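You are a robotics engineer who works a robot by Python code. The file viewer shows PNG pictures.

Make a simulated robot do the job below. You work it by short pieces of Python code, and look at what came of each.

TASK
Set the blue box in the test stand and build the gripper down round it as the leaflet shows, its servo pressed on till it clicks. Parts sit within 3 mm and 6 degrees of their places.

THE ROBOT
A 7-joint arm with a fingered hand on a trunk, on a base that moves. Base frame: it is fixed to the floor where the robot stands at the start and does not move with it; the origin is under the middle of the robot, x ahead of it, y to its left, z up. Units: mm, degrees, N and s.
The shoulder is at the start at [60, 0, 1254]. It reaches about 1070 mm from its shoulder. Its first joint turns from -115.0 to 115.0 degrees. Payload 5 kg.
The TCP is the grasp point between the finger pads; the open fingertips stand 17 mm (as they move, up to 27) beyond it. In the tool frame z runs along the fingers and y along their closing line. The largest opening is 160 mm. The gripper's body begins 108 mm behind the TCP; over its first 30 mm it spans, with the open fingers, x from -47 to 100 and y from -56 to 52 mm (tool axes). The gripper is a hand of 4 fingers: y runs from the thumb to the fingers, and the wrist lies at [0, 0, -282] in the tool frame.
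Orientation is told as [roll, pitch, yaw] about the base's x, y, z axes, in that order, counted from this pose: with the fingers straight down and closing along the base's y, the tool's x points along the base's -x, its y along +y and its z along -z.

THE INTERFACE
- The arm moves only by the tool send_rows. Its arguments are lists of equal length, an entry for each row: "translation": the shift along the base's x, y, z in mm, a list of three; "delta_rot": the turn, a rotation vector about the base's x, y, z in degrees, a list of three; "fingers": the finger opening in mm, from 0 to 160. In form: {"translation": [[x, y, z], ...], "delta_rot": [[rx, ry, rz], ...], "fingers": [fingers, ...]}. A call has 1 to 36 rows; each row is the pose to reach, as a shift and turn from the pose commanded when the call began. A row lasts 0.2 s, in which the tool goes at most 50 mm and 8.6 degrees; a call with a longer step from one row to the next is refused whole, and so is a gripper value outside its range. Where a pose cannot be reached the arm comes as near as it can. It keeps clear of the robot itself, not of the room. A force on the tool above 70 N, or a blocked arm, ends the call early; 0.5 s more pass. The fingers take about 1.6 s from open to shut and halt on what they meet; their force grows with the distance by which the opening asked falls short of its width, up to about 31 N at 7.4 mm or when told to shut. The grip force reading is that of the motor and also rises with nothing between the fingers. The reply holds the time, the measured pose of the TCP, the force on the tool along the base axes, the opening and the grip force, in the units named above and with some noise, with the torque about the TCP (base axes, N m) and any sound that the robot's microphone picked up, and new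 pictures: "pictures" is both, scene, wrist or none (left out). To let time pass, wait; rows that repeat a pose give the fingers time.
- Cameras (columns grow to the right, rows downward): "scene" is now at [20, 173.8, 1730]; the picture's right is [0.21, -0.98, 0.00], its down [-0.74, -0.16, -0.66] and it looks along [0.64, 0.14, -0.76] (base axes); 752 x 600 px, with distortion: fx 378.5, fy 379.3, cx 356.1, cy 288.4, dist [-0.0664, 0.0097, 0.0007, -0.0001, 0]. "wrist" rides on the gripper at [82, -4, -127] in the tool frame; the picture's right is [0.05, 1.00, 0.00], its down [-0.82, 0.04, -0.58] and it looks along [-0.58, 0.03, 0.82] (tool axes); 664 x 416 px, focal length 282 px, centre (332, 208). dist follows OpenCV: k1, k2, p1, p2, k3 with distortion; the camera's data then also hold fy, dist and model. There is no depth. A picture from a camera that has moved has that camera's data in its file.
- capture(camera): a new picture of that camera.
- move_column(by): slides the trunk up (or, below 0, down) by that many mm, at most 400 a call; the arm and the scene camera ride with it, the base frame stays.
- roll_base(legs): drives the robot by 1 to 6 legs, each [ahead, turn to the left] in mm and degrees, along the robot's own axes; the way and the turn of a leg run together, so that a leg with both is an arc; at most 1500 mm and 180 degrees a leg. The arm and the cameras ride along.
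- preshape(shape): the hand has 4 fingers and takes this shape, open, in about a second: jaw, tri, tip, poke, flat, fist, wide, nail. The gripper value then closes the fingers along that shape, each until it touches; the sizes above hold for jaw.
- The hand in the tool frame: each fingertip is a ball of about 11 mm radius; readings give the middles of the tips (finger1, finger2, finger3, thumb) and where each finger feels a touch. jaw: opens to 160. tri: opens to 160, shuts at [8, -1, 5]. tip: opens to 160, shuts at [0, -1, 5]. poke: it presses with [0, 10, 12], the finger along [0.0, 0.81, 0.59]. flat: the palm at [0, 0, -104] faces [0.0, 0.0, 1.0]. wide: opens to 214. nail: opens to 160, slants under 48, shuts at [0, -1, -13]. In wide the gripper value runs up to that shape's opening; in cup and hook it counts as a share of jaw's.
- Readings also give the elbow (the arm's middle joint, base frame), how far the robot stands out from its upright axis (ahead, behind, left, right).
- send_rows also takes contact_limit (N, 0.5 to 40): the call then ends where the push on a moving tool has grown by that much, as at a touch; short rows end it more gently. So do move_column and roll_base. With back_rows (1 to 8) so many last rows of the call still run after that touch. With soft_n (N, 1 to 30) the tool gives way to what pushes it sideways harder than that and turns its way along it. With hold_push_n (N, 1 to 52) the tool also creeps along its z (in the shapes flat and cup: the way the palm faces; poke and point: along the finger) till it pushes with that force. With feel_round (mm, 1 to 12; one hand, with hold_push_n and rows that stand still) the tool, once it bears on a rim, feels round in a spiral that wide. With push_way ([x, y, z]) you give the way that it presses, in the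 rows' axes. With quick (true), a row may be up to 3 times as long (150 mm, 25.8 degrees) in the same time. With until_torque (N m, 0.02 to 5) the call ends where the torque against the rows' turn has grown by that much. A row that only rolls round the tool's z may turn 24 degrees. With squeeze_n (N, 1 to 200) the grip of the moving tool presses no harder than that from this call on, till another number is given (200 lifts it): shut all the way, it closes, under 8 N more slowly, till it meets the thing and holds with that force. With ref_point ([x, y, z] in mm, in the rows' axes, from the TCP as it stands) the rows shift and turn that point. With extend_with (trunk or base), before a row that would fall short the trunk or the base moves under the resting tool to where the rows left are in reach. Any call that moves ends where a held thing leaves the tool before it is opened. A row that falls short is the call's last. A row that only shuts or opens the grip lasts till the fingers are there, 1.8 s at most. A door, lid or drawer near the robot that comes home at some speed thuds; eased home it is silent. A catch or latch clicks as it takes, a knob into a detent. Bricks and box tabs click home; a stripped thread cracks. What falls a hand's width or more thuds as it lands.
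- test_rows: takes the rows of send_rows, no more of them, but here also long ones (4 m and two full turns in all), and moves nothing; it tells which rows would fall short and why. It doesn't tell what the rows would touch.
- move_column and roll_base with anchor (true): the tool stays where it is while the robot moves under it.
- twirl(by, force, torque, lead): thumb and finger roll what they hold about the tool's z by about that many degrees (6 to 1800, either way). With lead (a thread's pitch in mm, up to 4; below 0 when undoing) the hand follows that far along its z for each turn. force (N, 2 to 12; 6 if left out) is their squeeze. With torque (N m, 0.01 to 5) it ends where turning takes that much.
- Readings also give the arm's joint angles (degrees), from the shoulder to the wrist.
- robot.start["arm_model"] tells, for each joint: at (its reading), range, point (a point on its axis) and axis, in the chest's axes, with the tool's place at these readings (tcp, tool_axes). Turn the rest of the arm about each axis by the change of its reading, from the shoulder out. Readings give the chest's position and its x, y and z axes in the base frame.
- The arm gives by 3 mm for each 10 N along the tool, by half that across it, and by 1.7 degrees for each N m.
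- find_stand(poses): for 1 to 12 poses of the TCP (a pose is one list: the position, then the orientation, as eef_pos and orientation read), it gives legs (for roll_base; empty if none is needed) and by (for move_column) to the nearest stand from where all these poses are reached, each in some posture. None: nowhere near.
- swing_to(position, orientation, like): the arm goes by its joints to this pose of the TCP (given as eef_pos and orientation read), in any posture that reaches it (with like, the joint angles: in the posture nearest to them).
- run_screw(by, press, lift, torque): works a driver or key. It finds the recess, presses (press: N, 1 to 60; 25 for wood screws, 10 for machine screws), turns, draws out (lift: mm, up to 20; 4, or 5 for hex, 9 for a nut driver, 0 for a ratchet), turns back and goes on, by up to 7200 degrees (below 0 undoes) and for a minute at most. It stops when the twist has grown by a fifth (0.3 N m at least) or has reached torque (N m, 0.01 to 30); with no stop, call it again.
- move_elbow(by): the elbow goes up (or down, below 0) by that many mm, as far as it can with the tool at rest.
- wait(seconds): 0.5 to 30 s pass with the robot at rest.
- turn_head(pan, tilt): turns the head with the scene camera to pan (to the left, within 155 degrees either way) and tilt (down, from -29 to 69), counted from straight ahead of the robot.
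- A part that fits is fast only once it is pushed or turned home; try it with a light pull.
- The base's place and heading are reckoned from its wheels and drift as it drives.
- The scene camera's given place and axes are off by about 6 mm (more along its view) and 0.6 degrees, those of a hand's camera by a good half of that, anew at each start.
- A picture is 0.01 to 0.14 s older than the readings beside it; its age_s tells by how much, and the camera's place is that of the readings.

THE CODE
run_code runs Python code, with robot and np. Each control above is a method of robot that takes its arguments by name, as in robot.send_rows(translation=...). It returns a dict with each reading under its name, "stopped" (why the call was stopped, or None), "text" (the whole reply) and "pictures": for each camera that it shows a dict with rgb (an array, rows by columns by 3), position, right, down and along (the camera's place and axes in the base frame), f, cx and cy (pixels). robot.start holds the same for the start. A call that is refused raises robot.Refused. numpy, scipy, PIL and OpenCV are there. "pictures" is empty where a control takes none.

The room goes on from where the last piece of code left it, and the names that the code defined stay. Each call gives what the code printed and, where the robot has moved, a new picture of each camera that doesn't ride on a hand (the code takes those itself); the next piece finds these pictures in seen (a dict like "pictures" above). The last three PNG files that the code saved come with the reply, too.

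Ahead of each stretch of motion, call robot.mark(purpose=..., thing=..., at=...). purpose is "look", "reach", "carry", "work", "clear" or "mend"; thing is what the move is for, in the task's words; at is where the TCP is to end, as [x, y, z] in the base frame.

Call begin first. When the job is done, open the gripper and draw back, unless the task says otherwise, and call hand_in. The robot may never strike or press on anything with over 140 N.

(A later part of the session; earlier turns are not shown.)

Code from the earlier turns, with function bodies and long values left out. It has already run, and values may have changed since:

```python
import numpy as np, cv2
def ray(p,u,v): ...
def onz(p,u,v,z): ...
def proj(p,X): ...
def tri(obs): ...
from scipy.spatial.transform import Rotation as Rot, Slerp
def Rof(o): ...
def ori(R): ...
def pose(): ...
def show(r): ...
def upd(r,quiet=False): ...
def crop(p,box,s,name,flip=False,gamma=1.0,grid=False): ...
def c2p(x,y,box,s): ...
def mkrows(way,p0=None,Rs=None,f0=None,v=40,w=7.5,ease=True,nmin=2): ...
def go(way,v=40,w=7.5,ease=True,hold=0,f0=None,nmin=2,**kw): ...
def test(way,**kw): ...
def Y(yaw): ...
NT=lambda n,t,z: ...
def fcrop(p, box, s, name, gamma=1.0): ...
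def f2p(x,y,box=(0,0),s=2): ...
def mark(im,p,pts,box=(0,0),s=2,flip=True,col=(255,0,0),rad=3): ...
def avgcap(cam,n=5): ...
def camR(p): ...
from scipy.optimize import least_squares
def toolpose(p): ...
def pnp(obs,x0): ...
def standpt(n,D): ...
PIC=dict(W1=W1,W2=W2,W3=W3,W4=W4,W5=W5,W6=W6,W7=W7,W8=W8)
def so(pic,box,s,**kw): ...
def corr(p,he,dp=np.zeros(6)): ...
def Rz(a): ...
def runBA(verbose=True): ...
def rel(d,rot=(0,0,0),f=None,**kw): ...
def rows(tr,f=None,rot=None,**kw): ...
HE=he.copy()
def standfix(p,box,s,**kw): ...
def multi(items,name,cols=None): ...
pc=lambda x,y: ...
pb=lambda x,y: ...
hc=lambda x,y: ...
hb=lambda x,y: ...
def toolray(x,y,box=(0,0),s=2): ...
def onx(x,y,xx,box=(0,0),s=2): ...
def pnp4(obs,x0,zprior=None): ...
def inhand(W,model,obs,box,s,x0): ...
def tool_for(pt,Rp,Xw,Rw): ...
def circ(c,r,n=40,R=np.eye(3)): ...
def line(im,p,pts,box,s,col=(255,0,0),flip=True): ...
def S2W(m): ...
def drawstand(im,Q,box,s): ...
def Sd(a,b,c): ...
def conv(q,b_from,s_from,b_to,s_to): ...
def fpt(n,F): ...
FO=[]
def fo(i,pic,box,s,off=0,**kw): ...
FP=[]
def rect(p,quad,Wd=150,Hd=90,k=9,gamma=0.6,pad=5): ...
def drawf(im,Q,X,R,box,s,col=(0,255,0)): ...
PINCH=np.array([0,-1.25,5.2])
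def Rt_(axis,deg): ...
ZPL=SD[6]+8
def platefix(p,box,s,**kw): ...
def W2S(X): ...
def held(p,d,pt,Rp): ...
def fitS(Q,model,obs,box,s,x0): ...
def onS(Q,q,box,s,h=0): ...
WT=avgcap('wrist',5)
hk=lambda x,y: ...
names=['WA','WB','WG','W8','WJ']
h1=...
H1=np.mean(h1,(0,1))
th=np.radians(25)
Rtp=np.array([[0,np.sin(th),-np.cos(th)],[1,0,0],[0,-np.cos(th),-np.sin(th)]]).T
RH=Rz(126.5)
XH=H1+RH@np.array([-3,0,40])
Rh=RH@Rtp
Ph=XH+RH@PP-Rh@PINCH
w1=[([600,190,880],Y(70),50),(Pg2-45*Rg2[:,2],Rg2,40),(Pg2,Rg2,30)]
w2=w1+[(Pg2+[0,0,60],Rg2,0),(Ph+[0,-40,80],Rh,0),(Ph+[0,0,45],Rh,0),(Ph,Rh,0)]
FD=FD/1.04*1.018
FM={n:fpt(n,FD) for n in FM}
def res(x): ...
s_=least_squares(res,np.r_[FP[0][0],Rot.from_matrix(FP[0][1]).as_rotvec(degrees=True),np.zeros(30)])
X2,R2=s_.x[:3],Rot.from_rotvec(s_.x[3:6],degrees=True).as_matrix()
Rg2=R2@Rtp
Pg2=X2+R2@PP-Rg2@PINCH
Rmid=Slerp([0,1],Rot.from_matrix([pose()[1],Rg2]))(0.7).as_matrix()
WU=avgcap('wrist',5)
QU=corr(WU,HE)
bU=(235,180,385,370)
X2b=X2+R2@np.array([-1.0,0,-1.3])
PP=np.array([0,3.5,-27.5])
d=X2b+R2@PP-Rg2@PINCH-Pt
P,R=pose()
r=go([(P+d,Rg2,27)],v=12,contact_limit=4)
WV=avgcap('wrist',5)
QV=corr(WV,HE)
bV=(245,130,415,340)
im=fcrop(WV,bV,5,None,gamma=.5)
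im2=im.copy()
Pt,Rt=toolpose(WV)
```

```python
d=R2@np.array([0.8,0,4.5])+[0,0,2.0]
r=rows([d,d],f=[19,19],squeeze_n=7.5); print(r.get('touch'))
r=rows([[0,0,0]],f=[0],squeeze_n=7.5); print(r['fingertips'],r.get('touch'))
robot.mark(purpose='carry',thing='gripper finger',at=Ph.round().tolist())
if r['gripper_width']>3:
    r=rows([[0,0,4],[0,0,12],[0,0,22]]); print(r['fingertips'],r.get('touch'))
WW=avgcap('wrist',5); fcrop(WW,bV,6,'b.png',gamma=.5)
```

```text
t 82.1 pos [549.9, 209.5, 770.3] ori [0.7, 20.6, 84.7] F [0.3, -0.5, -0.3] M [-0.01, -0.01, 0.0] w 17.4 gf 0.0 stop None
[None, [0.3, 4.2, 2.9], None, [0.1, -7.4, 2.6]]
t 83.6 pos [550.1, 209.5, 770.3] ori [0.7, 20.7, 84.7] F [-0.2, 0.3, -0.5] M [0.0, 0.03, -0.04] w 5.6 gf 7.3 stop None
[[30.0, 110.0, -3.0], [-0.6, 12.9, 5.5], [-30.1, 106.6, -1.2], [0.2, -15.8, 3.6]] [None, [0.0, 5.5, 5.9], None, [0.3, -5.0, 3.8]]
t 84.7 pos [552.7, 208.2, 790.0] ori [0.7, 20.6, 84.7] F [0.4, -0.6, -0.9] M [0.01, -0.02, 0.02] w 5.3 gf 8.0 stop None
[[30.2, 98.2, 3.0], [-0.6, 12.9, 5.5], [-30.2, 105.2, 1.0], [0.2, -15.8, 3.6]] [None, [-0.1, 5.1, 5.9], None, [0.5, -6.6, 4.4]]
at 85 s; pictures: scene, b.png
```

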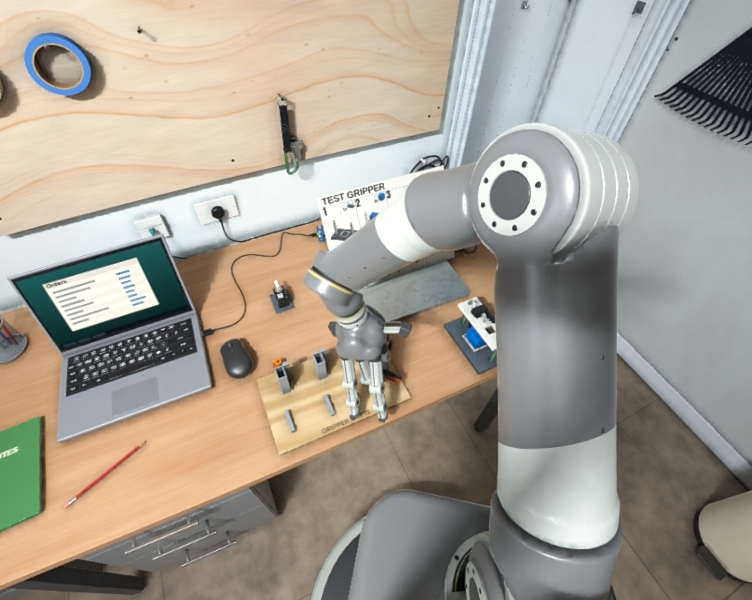

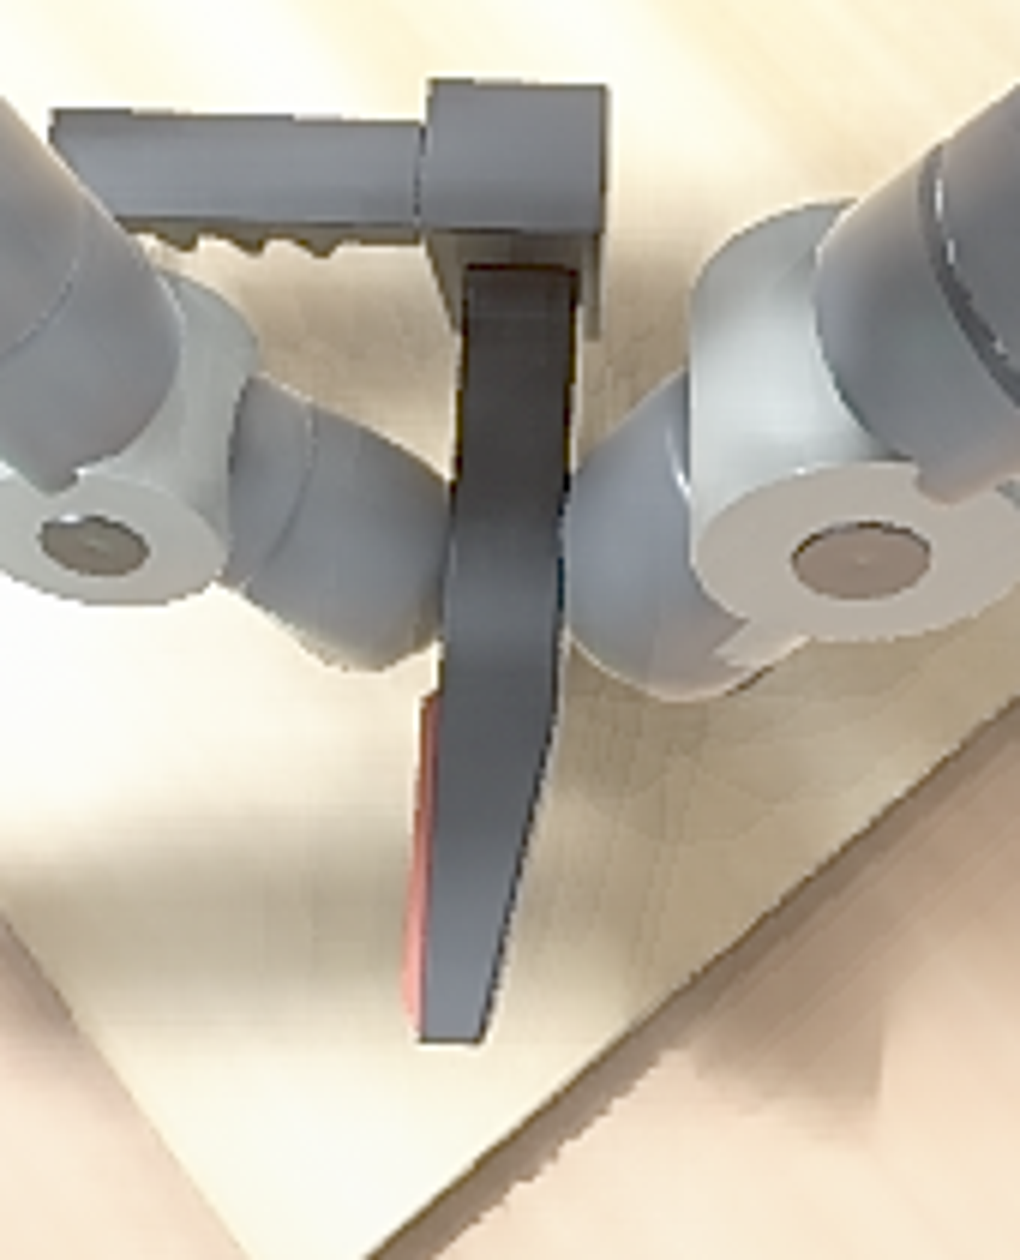

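```python
def inhand2(W,model,obs,box,s,pt0,Rp0,sig=(1.5,1.5,1.5,3,3,3)):
    Q=corr(W,HE); Pt,Rt=toolpose(W)
    def res(x):
        X=Pt+Rt@(pt0+x[:3]); R=Rt@Rot.from_rotvec(x[3:],degrees=True).as_matrix()@Rp0
        return np.r_[np.concatenate([(proj(Q,X+R@np.array(model[k],float))[0]-f2p(*q,box,s))/.4 for k,q in obs.items()]),x/np.array(sig)]
    s_=least_squares(res,np.zeros(6)); x=s_.x; print('in hand change',x,'rms px',(np.sqrt(np.mean(s_.fun[:-6]**2))*.4).round(2))
    return pt0+x[:3],Rot.from_rotvec(x[3:],degrees=True).as_matrix()@Rp0
ow=dict(hnpt=(428,78),hopt=(609,86),hopb=(605,235),hnpb=(418,229),rpt=(52,109),homb=(599,340),snp0=(466,266),sop0=(578,268),tnp=(418,1041),top=(484,1042))
Rp0=Rtp.T; pt0=PINCH-Rp0@np.array([0,6,-25])
ptG,RG=inhand2(WW,FM,ow,bV,6,pt0,Rp0); print('pinch in part',RG.T@(PINCH-ptG))
r=upd(robot.move_column(by=120)); print(r['joint angles'])
XH=H1+RH@np.array([-3,0,68.5+14])
Ph,Rh=tool_for(ptG,RG,XH,RH); print(Ph,ori(Rh))
P,R=pose(); sl=Slerp([0,1],Rot.from_matrix([R,Rh]))
wh=[([530,300,915],sl(.5).as_matrix(),0),(Ph+[3,-20,25],sl(.95).as_matrix(),0),(Ph,Rh,0)]
test(wh+[(Ph-[0,0,45],Rh,0)])
```

```text
in hand change [ 0.8 -0.7 -1.   0.8  1.3  0.6] rms px 0.47
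pinch in part [  0.5   4.2 -24.8]
t 86.7 pos [552.4, 210.2, 910.9] ori [0.7, 20.7, 84.7] F [0.7, -0.3, -1.0] M [0.01, -0.02, 0.0] w 5.3 gf 7.6 stop None
[-13.5, 35.9, 31.0, 115.2, -56.0, 66.6, -123.0]
[484.  405.  878.3] [ -0.7 -66.3  38.1]
would fall short: row 10, 11, 12, 13, 14, 15, 16 (row 10: joint 4 at its end (1 is at the shoulder); short by 16.0 mm and 8.0 degrees; another posture of the arm reaches the last pose; with extend_with the robot looks for a place from which the rows are in reach)
fingertips at the last pose, as now bent (base frame): [[419.0, 474.0, 804.0], [480.0, 418.0, 831.0], [430.0, 495.0, 861.0], [496.0, 394.0, 832.0]]
at 87 s; pictures: scene
```

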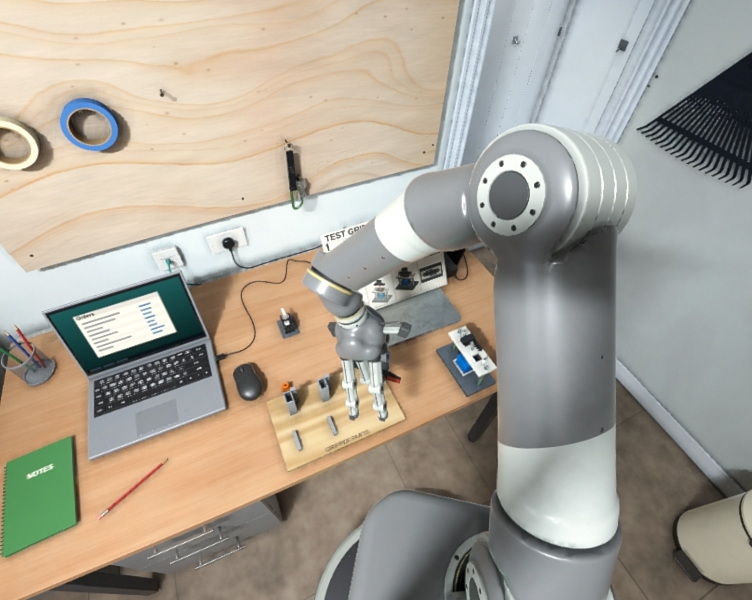

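```python
r=upd(robot.move_column(by=140,anchor=True)); print(r['joint angles'],r['elbow'])
P,R=pose(); sl=Slerp([0,1],Rot.from_matrix([R,Rh]))
wh=[([530,310,910],sl(.5).as_matrix(),0),(Ph+[2,-12,20],sl(.95).as_matrix(),0),(Ph,Rh,0)]
test(wh+[(Ph-[0,0,45],Rh,0)])
```

```text
t 89.3 pos [552.8, 210.1, 910.6] ori [0.7, 20.7, 84.7] F [-0.3, 0.3, -0.5] M [0.0, 0.0, 0.02] w 5.3 gf 8.1 stop None
[-19.3, 53.2, 23.5, 111.5, -63.9, 53.8, -108.4] [498.8, 126.3, 1519.6]
every row is in reach
fingertips at the last pose, as now bent (base frame): [[418.0, 474.0, 805.0], [479.0, 418.0, 832.0], [429.0, 496.0, 861.0], [495.0, 394.0, 832.0]]
at 89 s; pictures: scene
```

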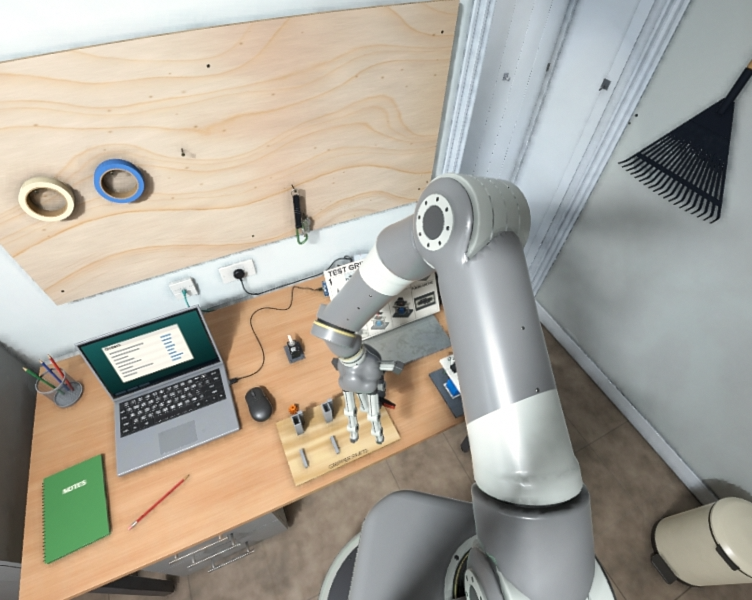

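```python
r=go(wh,v=30,w=6); print(r['joint angles'],r.get('touch'))
WX=avgcap('wrist',5); QX=corr(WX,HE)
fcrop(WX,(0,0,664,416),2,'a.png',gamma=.8)
def drawholder(im,Q,C,box,s,col=(255,0,0)):
    for a,b in((7,11.5),(9.5,14)):
        line(im,Q,[C+RH@np.array(q) for q in[(a,b,0),(a,-b,0),(-a,-b,0),(-a,b,0),(a,b,0)]],box,s,col)
    for a in(9.5,-9.5): line(im,Q,[C+RH@np.array(q) for q in[(a,14,0),(a,14,-69)]],box,s,col)
Pt,Rt=toolpose(WX)
bX=(250,140,400,416); im=fcrop(WX,bX,5,None,gamma=.6); im2=im.copy(); drawf(im2,QX,Pt+Rt@ptG,Rt@RG,bX,5); drawholder(im2,QX,H1,bX,5); multi([im,im2],'b.png')
```

```text
t 94.0 pos [483.1, 405.0, 878.4] ori [-0.9, -66.2, 38.1] F [-0.4, 0.8, -0.6] M [-0.01, 0.01, 0.0] w 5.1 gf 7.6 stop None
[-83.1, 77.0, -8.7, 127.4, 64.1, -95.4, -38.7] [None, [-0.1, 5.1, 5.7], None, [-0.7, -6.2, 4.2]]
at 94 s; pictures: scene, a.png, b.png
```

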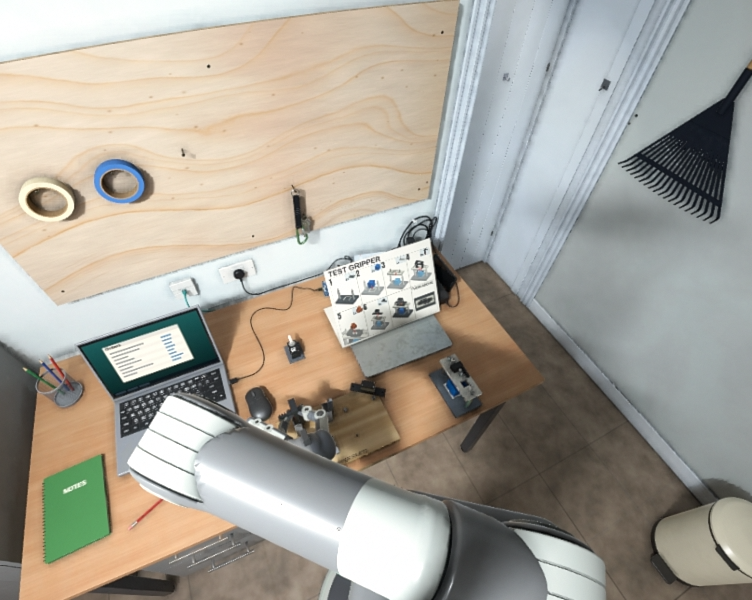

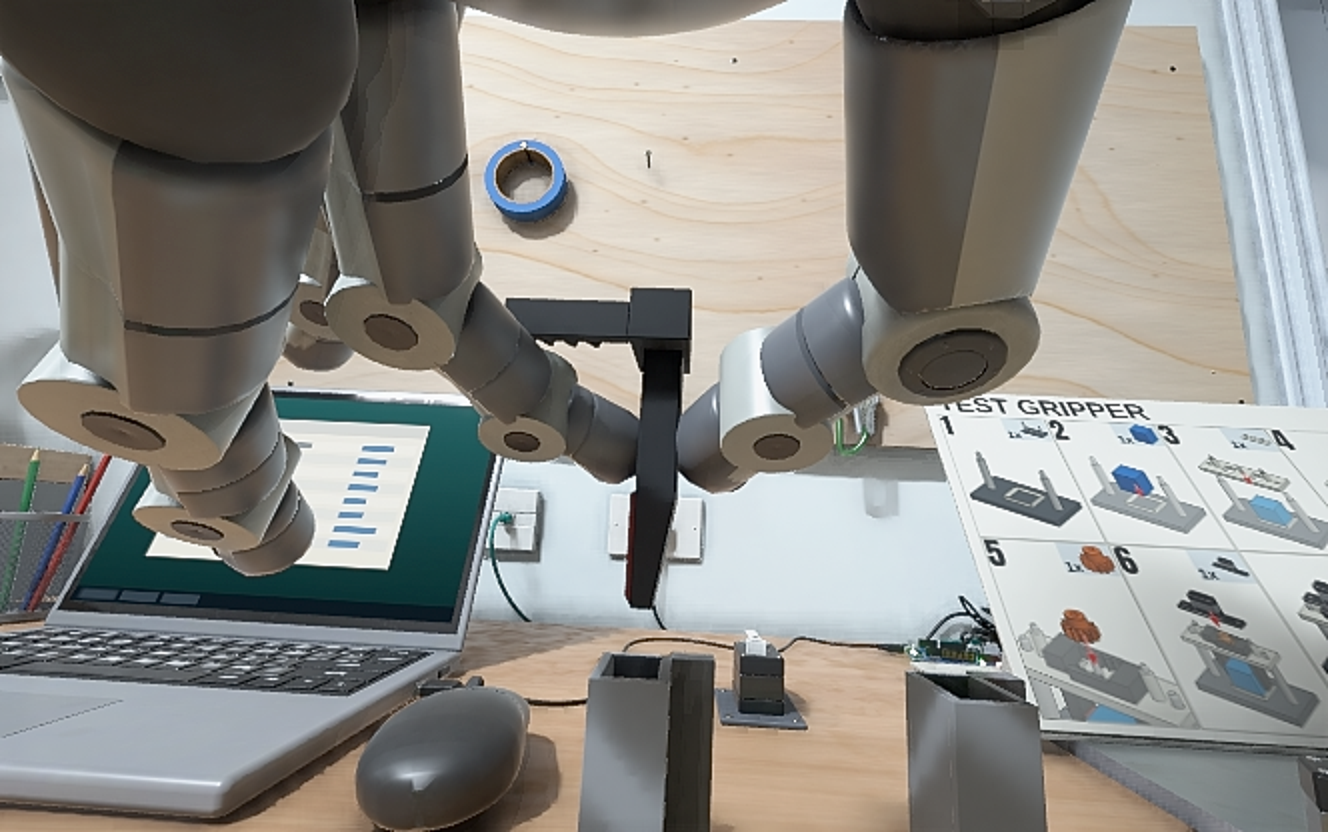

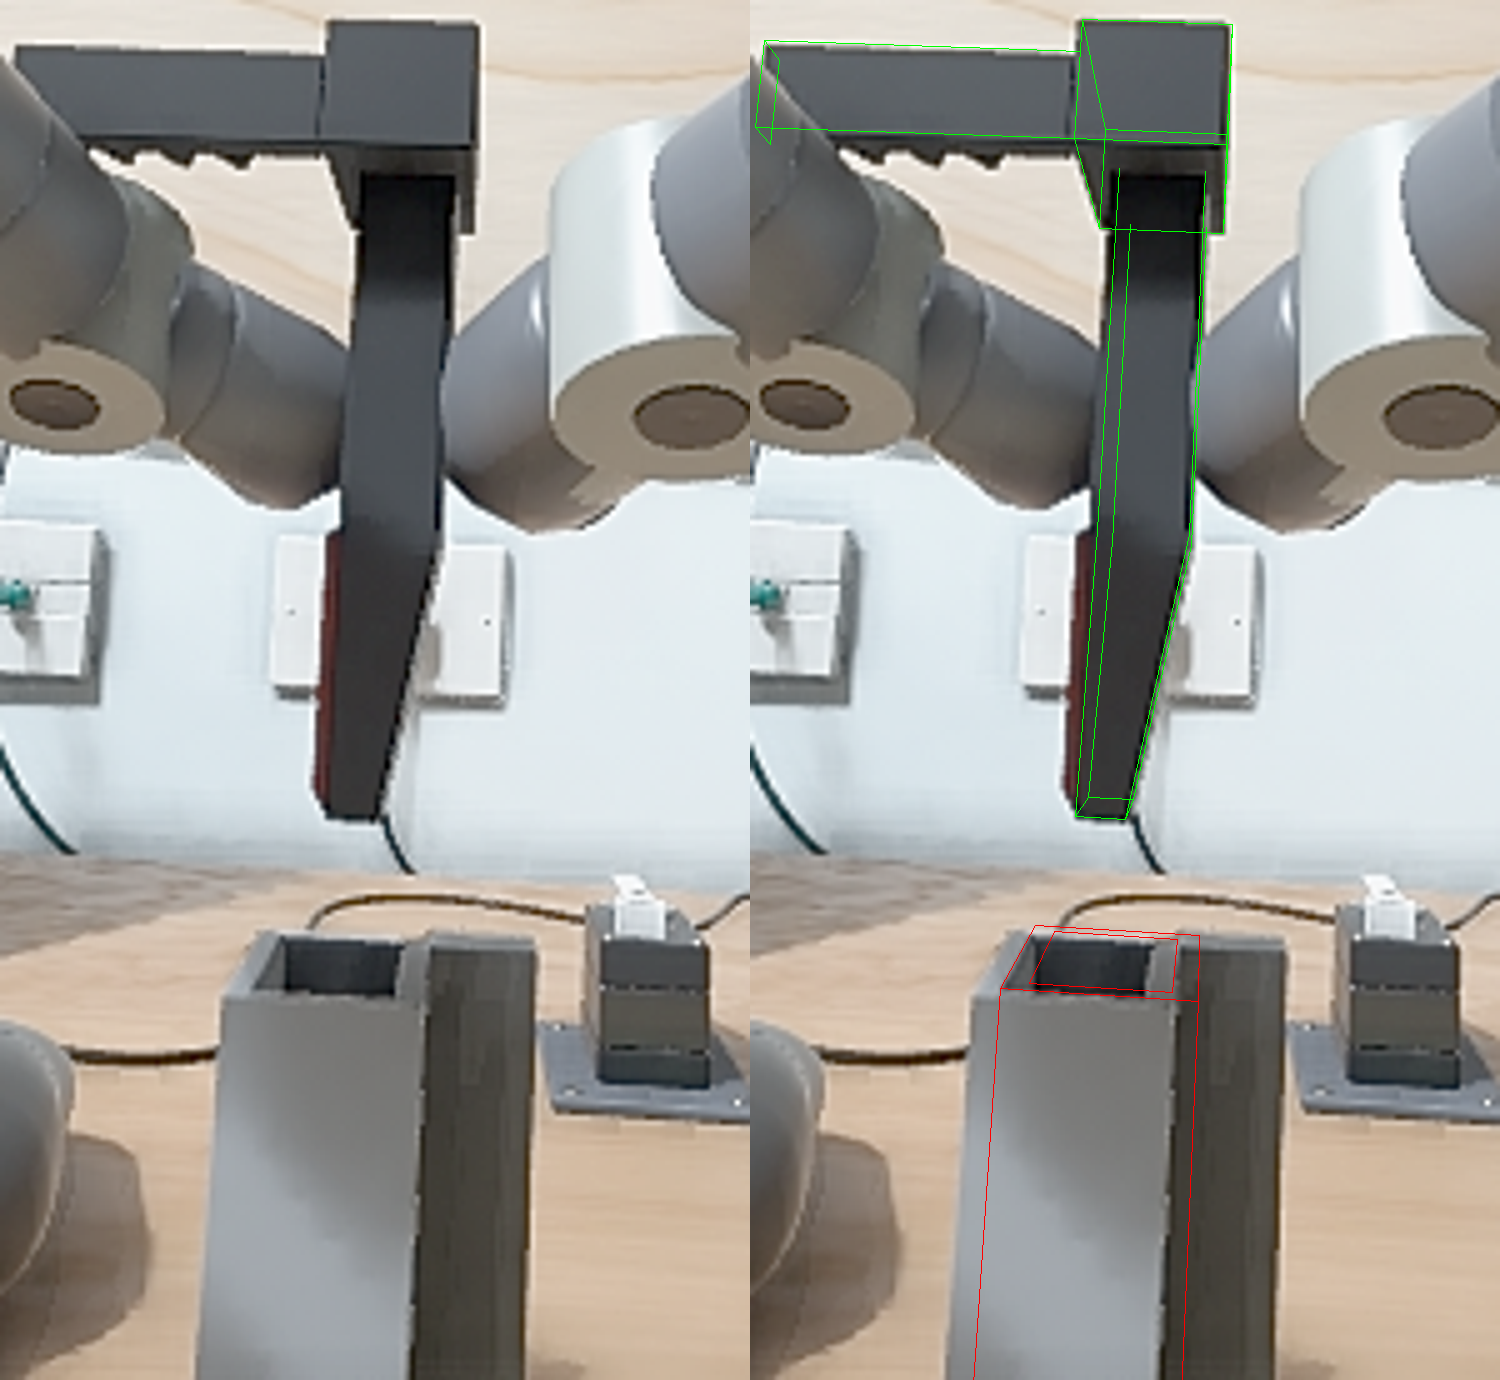

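```python
bY=(285,310,535,375); fcrop(WX,bY,7.5,'a.png',gamma=.6)
```

```text
at 94 s; pictures: a.png
```

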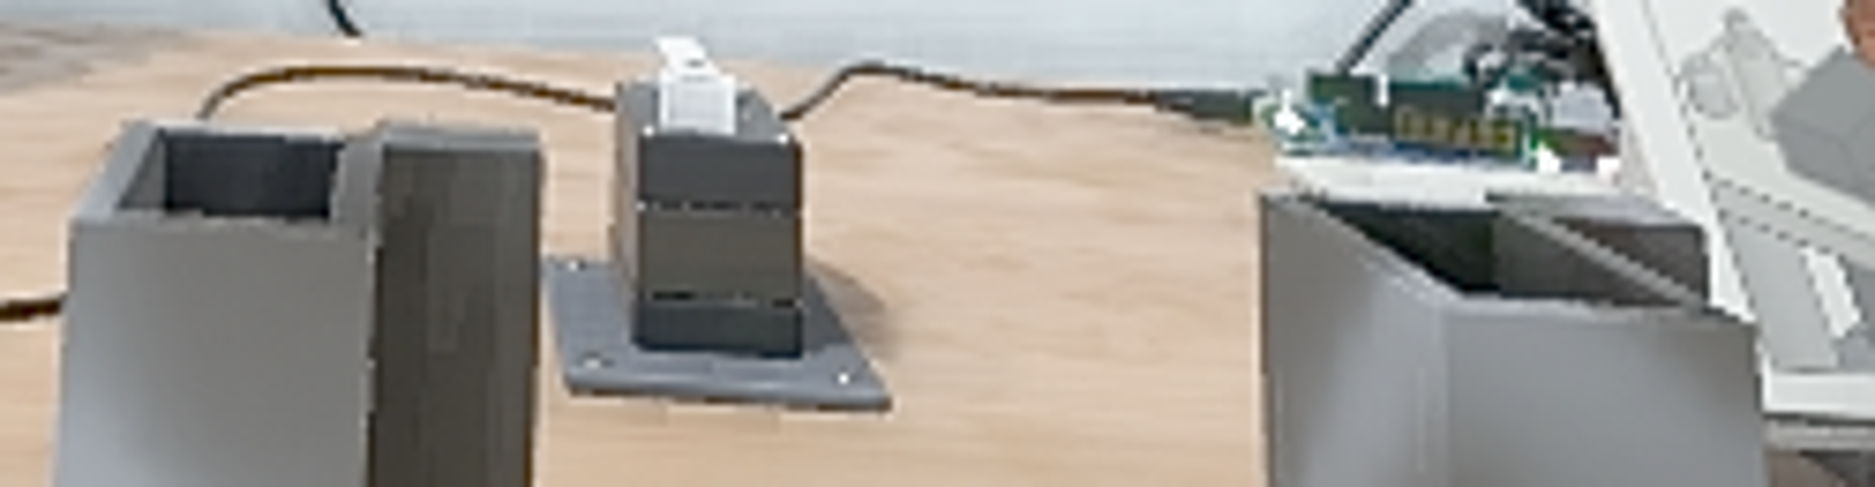

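```python
print([ (RH.T@(onz(*hk(*q),818.5)-np.mean(h1[1],0))).round(1).tolist() for q in [(48,278),(109,387),(294,114),(381,868),(479,1042),(664,626)]])
HM=dict(a=(9.7,14.2,0),b=(-9.7,14.2,0),c=(9.7,-14.2,0),d=(9.7-85,14.2,0),e=(-9.7-85,14.2,0),f=(9.7-85,-14.2,0))
oh=dict(a=(72,218),b=(378,231),c=(136,119),d=(1445,309),e=(1759,325),f=(1259,191))
x,e=pnp4([(QX,HM[k],*f2p(*q,bY,7.5)) for k,q in oh.items()],np.r_[H1,126.5]); print(x,e, RH.T@(x[:3]-H1))
Pt,Rt=toolpose(WX); X=Pt+Rt@ptG; R=Rt@RG
print('origin',RH.T@(X-x[:3]),'tip centre',RH.T@(X+R@np.array([3.9,0,-68.4])-x[:3]),Rot.from_matrix(RH.T@R).as_euler('xyz',degrees=True))
```

```text
[[9.3, 14.6, 0.0], [-9.4, 14.6, 0.0], [9.2, -14.4, 0.0], [-76.2, 14.5, 0.0], [-95.4, 14.5, 0.0], [-76.4, -14.9, 0.0]]
[488.5 412.7 818.1 126.5] 0.3885974337819931 [ 2.1  0.9 -0.4]
origin [-3.8 -1.8 84. ] tip centre [-0.  -1.5 15.6] [ 0.3  0.  -0.1]
at 94 s; pictures: none, as the robot has not moved
```

```python
d=RH@np.array([1.0,1.0,0])
r=rows([d+[0,0,-z] for z in (4,9,13,17,21,26,31,35,38,40)],contact_limit=3); print(r.get('touch'))
WY=avgcap('wrist',5); fcrop(WY,(250,130,410,350),5,'b.png',gamma=.6)
```

```text
t 96.3 pos [481.4, 404.6, 838.2] ori [-0.8, -66.2, 38.0] F [0.3, 2.2, 1.2] M [0.02, -0.01, 0.01] w 5.5 gf 8.7 stop None
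[None, [0.2, 4.6, 6.4], None, [0.1, -4.9, 4.7]]
at 96 s; pictures: scene, b.png
```

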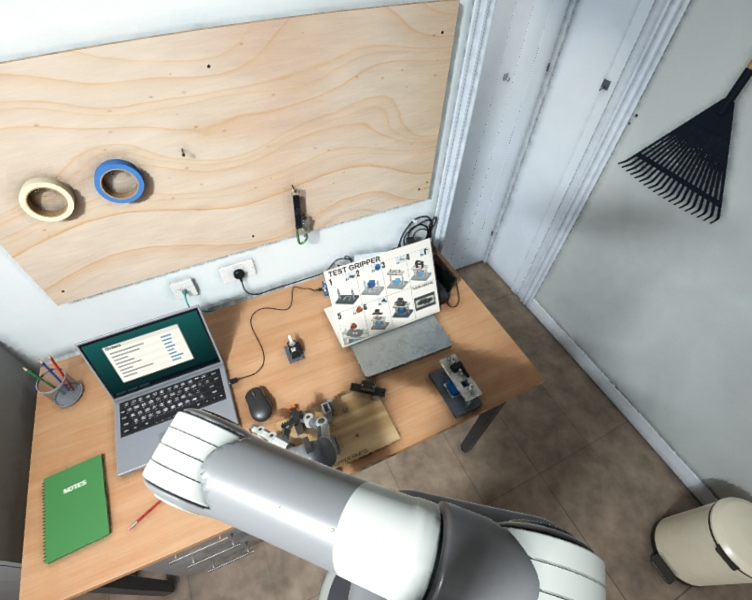

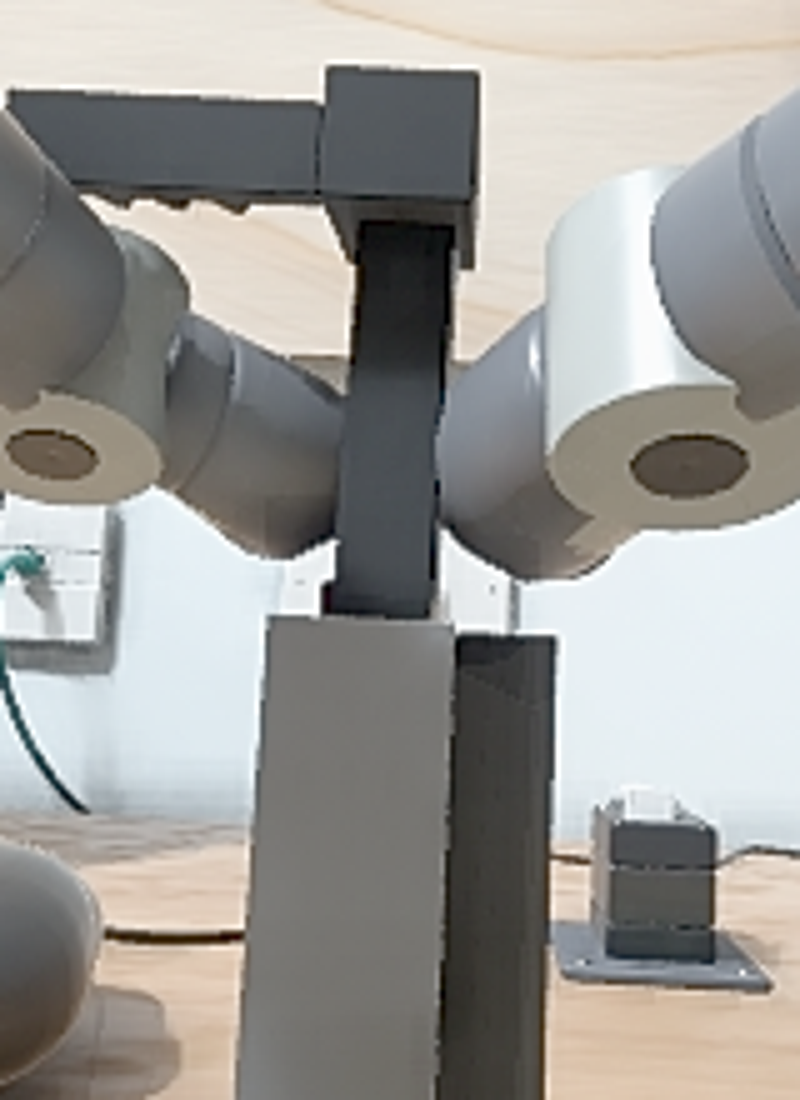

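```python
d=RH@np.array([1.2,-1.5,0])
r=rows([d+[0,0,-1],d+[0,0,-3]],contact_limit=4)
robot.mark(purpose='clear',thing='gripper finger',at=[470,415,840])
tx=RH@np.array([1.,0,0])
r=rows([[0,0,0],tx*2,tx*6,tx*11+[0,0,1],tx*15+[0,0,2],tx*16+[0,0,2]],f=[20,38,56,72,76,76],squeeze_n=200); print(r['text'][-300:] if 'sound' in r['text'] else '',r.get('touch'))
WZ=avgcap('wrist',5); fcrop(WZ,(0,0,664,416),2,'a.png',gamma=.7)
```

```text
t 97.0 pos [480.9, 405.5, 835.1] ori [-0.8, -66.2, 38.2] F [-0.3, 0.9, 0.8] M [0.03, 0.0, 0.0] w 5.5 gf 7.5 stop None
t 99.5 pos [473.5, 420.0, 838.8] ori [0.1, -66.3, 37.2] F [-0.7, 0.5, -0.1] M [-0.03, 0.03, 0.04] w 74.6 gf 0.0 stop None
 None
at 100 s; pictures: scene, a.png
```

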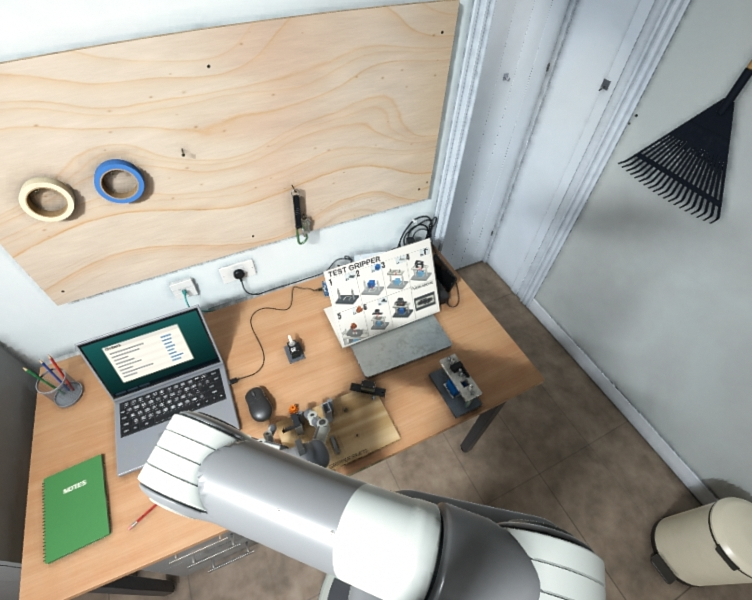

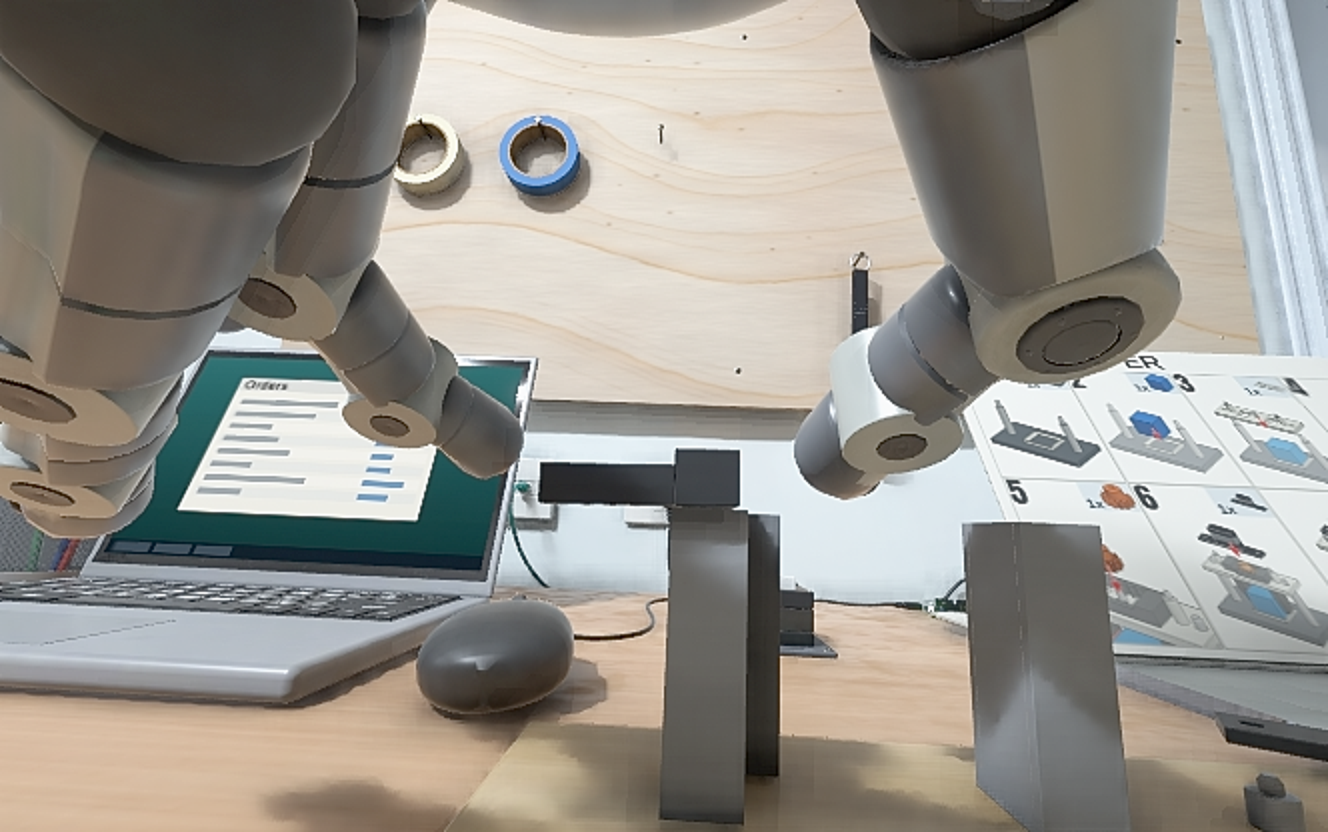

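```python
XF=np.array([489.5,412,818.3])+RH@np.array([-0.5,0,0])
Rg3=Y(126.5)@Rt_('x',-3)
Pg3=XF+RH@np.array([1.5,3.5,7.5])-Rg3@PINCH; print(Pg3)
P,R=pose(); sl=Slerp([0,1],Rot.from_matrix([R,Rg3]))
w3=[(P+[-6,-4,28],sl(.06).as_matrix(),76),(np.array([478,410,888]),sl(.5).as_matrix(),70),(Pg3+[0,0,52],sl(.9).as_matrix(),64),(Pg3+[0,0,36],Rg3,60)]
test(w3)
Rn=Y(37)@Rt_('x',-3)
test(w3+[(Pg3,Rg3,0),(Pg3+[0,0,90],Rg3,0),([600,200,950],Y(75),0),(S2W([-28,0,ZPL+100]),Rn,0),(S2W([-28,0,ZPL+15]),Rn,0)],v=80,w=12)
```

```text
[485.3 410.1 831.1]
every row is in reach
fingertips at the last pose, as now bent (base frame): [[403.0, 312.0, 887.0], [446.0, 380.0, 863.0], [367.0, 359.0, 888.0], [524.0, 439.0, 860.0]]
every row is in reach
fingertips at the last pose, as now bent (base frame): [[580.0, 61.0, 864.0], [649.0, 19.0, 840.0], [628.0, 98.0, 865.0], [709.0, -59.0, 837.0]]
at 100 s; pictures: scene
```

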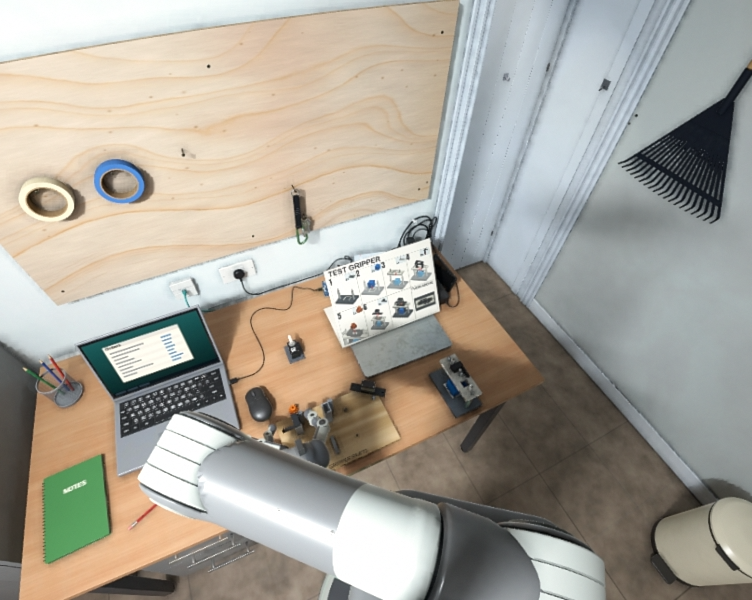

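```python
def keypts(w): return dict(f1=(30,124,-14),f3=(-30,124,-14),f2=(0,w/2+11,6),th=(0,-w/2-13,4),cam=(100,0,-108))
def lowest(way,**kw):
    rw=mkrows(way,**kw); P,R=pose()
    for t,q,f in zip(rw['translation'],rw['delta_rot'],rw['fingers']):
        Rr=Rot.from_rotvec(q,degrees=True).as_matrix()@R
        print({k:(P+t+Rr@np.array(v)).round().astype(int).tolist() for k,v in keypts(f).items()})
lowest(w3,v=30,w=14)
robot.mark(purpose='reach',thing='gripper finger in the holder',at=Pg3.round().tolist())
r=go(w3,v=30,w=7,hold=1); print(r['joint angles'])
Wa=avgcap('wrist',5); Qa=corr(Wa,HE)
fcrop(Wa,(0,0,664,416),2,'a.png',gamma=.8)
ba=(270,170,390,310); im=fcrop(Wa,ba,8,None,gamma=.5); im2=im.copy(); drawf(im2,Qa,XF,RH,ba,8); multi([im,im2],'b.png')
```

```text
{'f1': [372, 497, 829], 'f3': [391, 514, 883], 'f2': [443, 459, 849], 'th': [506, 381, 852], 'cam': [363, 328, 809]}
{'f1': [361, 478, 840], 'f3': [378, 503, 891], 'f2': [437, 452, 862], 'th': [508, 383, 872], 'cam': [373, 307, 839]}
{'f1': [354, 451, 841], 'f3': [368, 487, 887], 'f2': [435, 442, 864], 'th': [516, 390, 881], 'cam': [396, 288, 866]}
{'f1': [352, 423, 847], 'f3': [359, 468, 886], 'f2': [434, 431, 868], 'th': [521, 398, 889], 'cam': [422, 275, 894]}
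{'f1': [354, 395, 856], 'f3': [355, 446, 888], 'f2': [435, 420, 873], 'th': [525, 405, 895], 'cam': [449, 270, 923]}
{'f1': [361, 370, 863], 'f3': [353, 424, 887], 'f2': [437, 410, 872], 'th': [527, 414, 892], 'cam': [477, 274, 944]}
{'f1': [371, 347, 873], 'f3': [354, 402, 889], 'f2': [440, 401, 873], 'th': [527, 423, 888], 'cam': [504, 286, 962]}
{'f1': [386, 328, 886], 'f3': [360, 381, 894], 'f2': [446, 392, 875], 'th': [525, 430, 882], 'cam': [528, 306, 977]}
{'f1': [398, 317, 888], 'f3': [366, 367, 891], 'f2': [450, 387, 869], 'th': [522, 434, 869], 'cam': [543, 324, 978]}
{'f1': [404, 313, 888], 'f3': [369, 361, 888], 'f2': [452, 386, 863], 'th': [520, 436, 861], 'cam': [549, 333, 975]}
t 103.8 pos [483.7, 409.6, 866.4] ori [3.0, 0.0, 126.5] F [-0.1, -0.2, 0.7] M [0.01, -0.04, 0.01] w 59.8 gf 0.0 stop None
[-84.4, 64.9, -37.8, 103.5, -104.1, -46.5, -17.2]
at 104 s; pictures: scene, a.png, b.png
```

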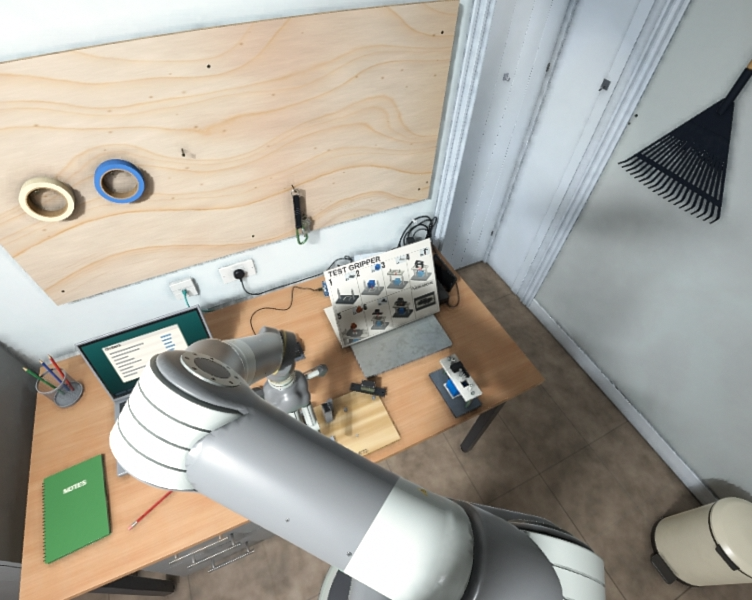

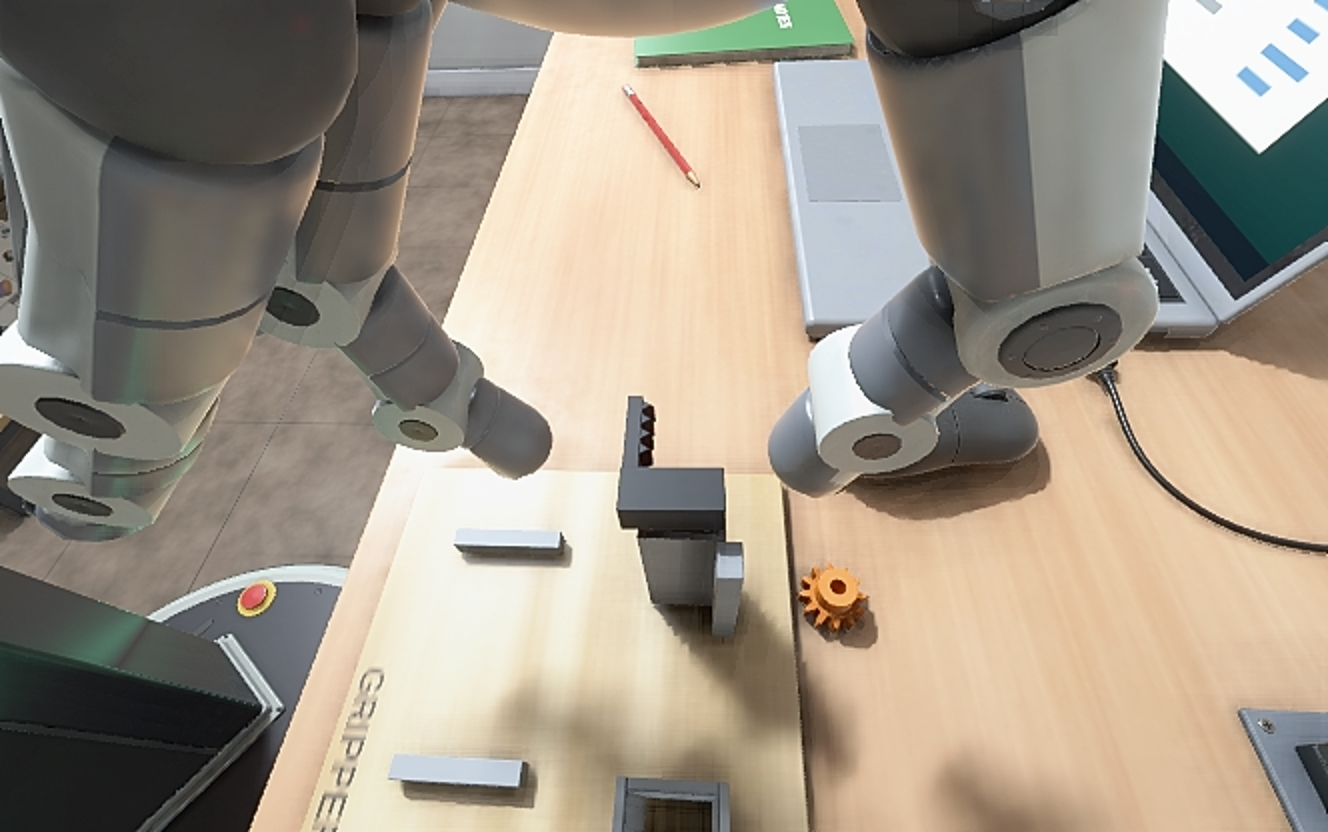

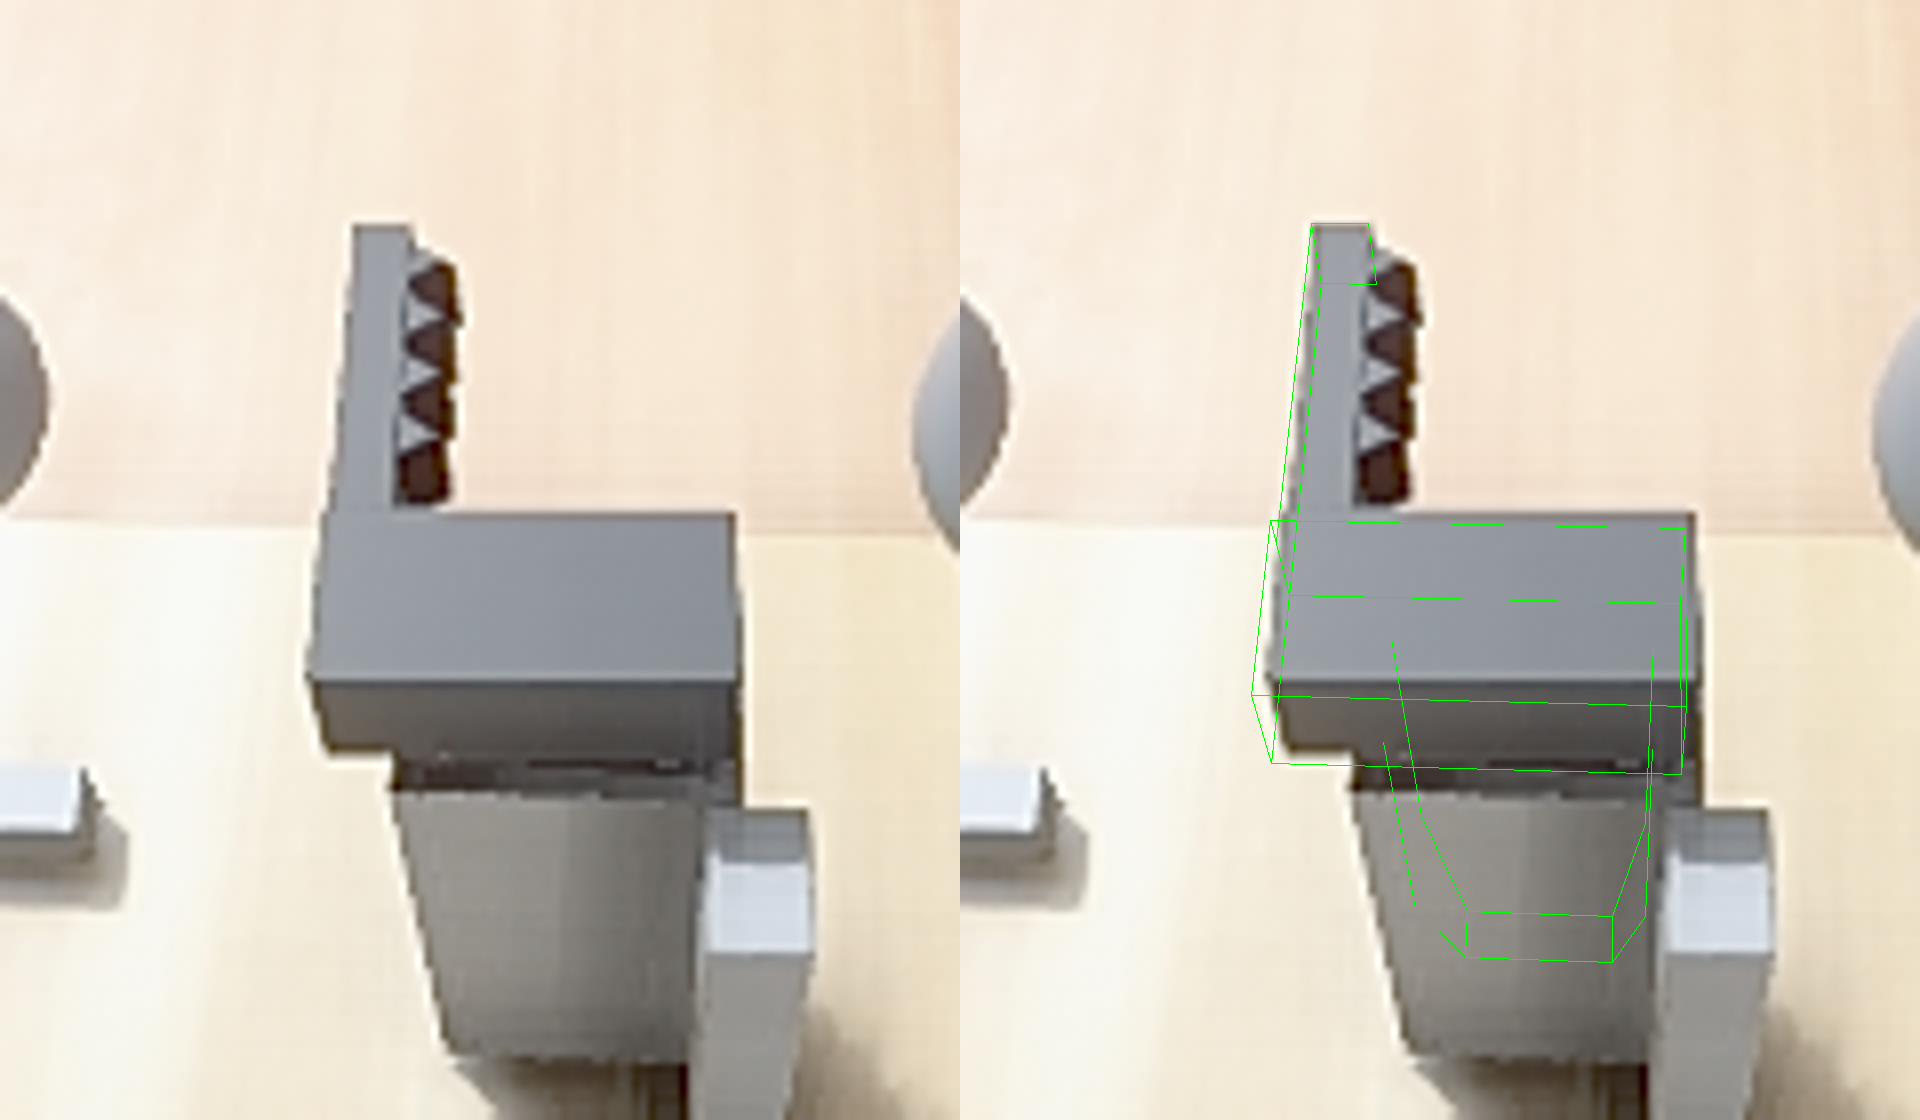

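```python
oa=dict(hopt=(305,680),homt=(743,682),hnmt=(736,511),hopb=(327,752),homb=(737,757),rpt=(352,224),rmt=(412,225))
def fitprior(Q,model,obs,box,s,X0,R0_,sig):
    def res(x):
        R=Rot.from_rotvec(x[3:],degrees=True).as_matrix()@R0_
        return np.r_[np.concatenate([(proj(Q,X0+x[:3]+R@np.array(model[k],float))[0]-f2p(*q,box,s))/.4 for k,q in obs.items()]),x/np.array(sig)]
    s_=least_squares(res,np.zeros(6)); x=s_.x; R=Rot.from_rotvec(x[3:],degrees=True).as_matrix()@R0_
    print('fit',X0+x[:3],Rot.from_matrix(R).as_euler('xyz',degrees=True),'rms px',(np.sqrt(np.mean(s_.fun[:-6]**2))*.4).round(2)); return X0+x[:3],R
XF2,RF2=fitprior(Qa,FM,oa,ba,8,XF,RH,(3,3,1.2,2,2,4))
yawF=Rot.from_matrix(RF2).as_euler('xyz',degrees=True)[2]
Rg3=Y(yawF)@Rt_('x',-3); Pt,Rt=toolpose(Wa)
d=XF2+RF2@np.array([2,3.5,9])-Rg3@PINCH-Pt; print(d)
P,R=pose()
r=go([(P+[d[0],d[1],-10],Rg3,56),(P+d,Rg3,53)],v=10,contact_limit=4); print(r.get('touch'))
Wb=avgcap('wrist',5); Qb=corr(Wb,HE)
bb=(255,130,415,290); im=fcrop(Wb,bb,6,None,gamma=.5); im2=im.copy(); drawf(im2,Qb,XF2,RF2,bb,6); multi([im,im2],'b.png')
```

```text
fit [489.9 413.1 818.4] [  0.2   2.  127.9] rms px 0.18
[  0.3   2.8 -34.3]
t 105.7 pos [485.4, 413.4, 830.3] ori [3.1, 0.1, 128.0] F [0.6, 0.2, -0.1] M [-0.01, -0.03, 0.03] w 52.9 gf 0.1 stop None
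None
at 106 s; pictures: scene, b.png
```

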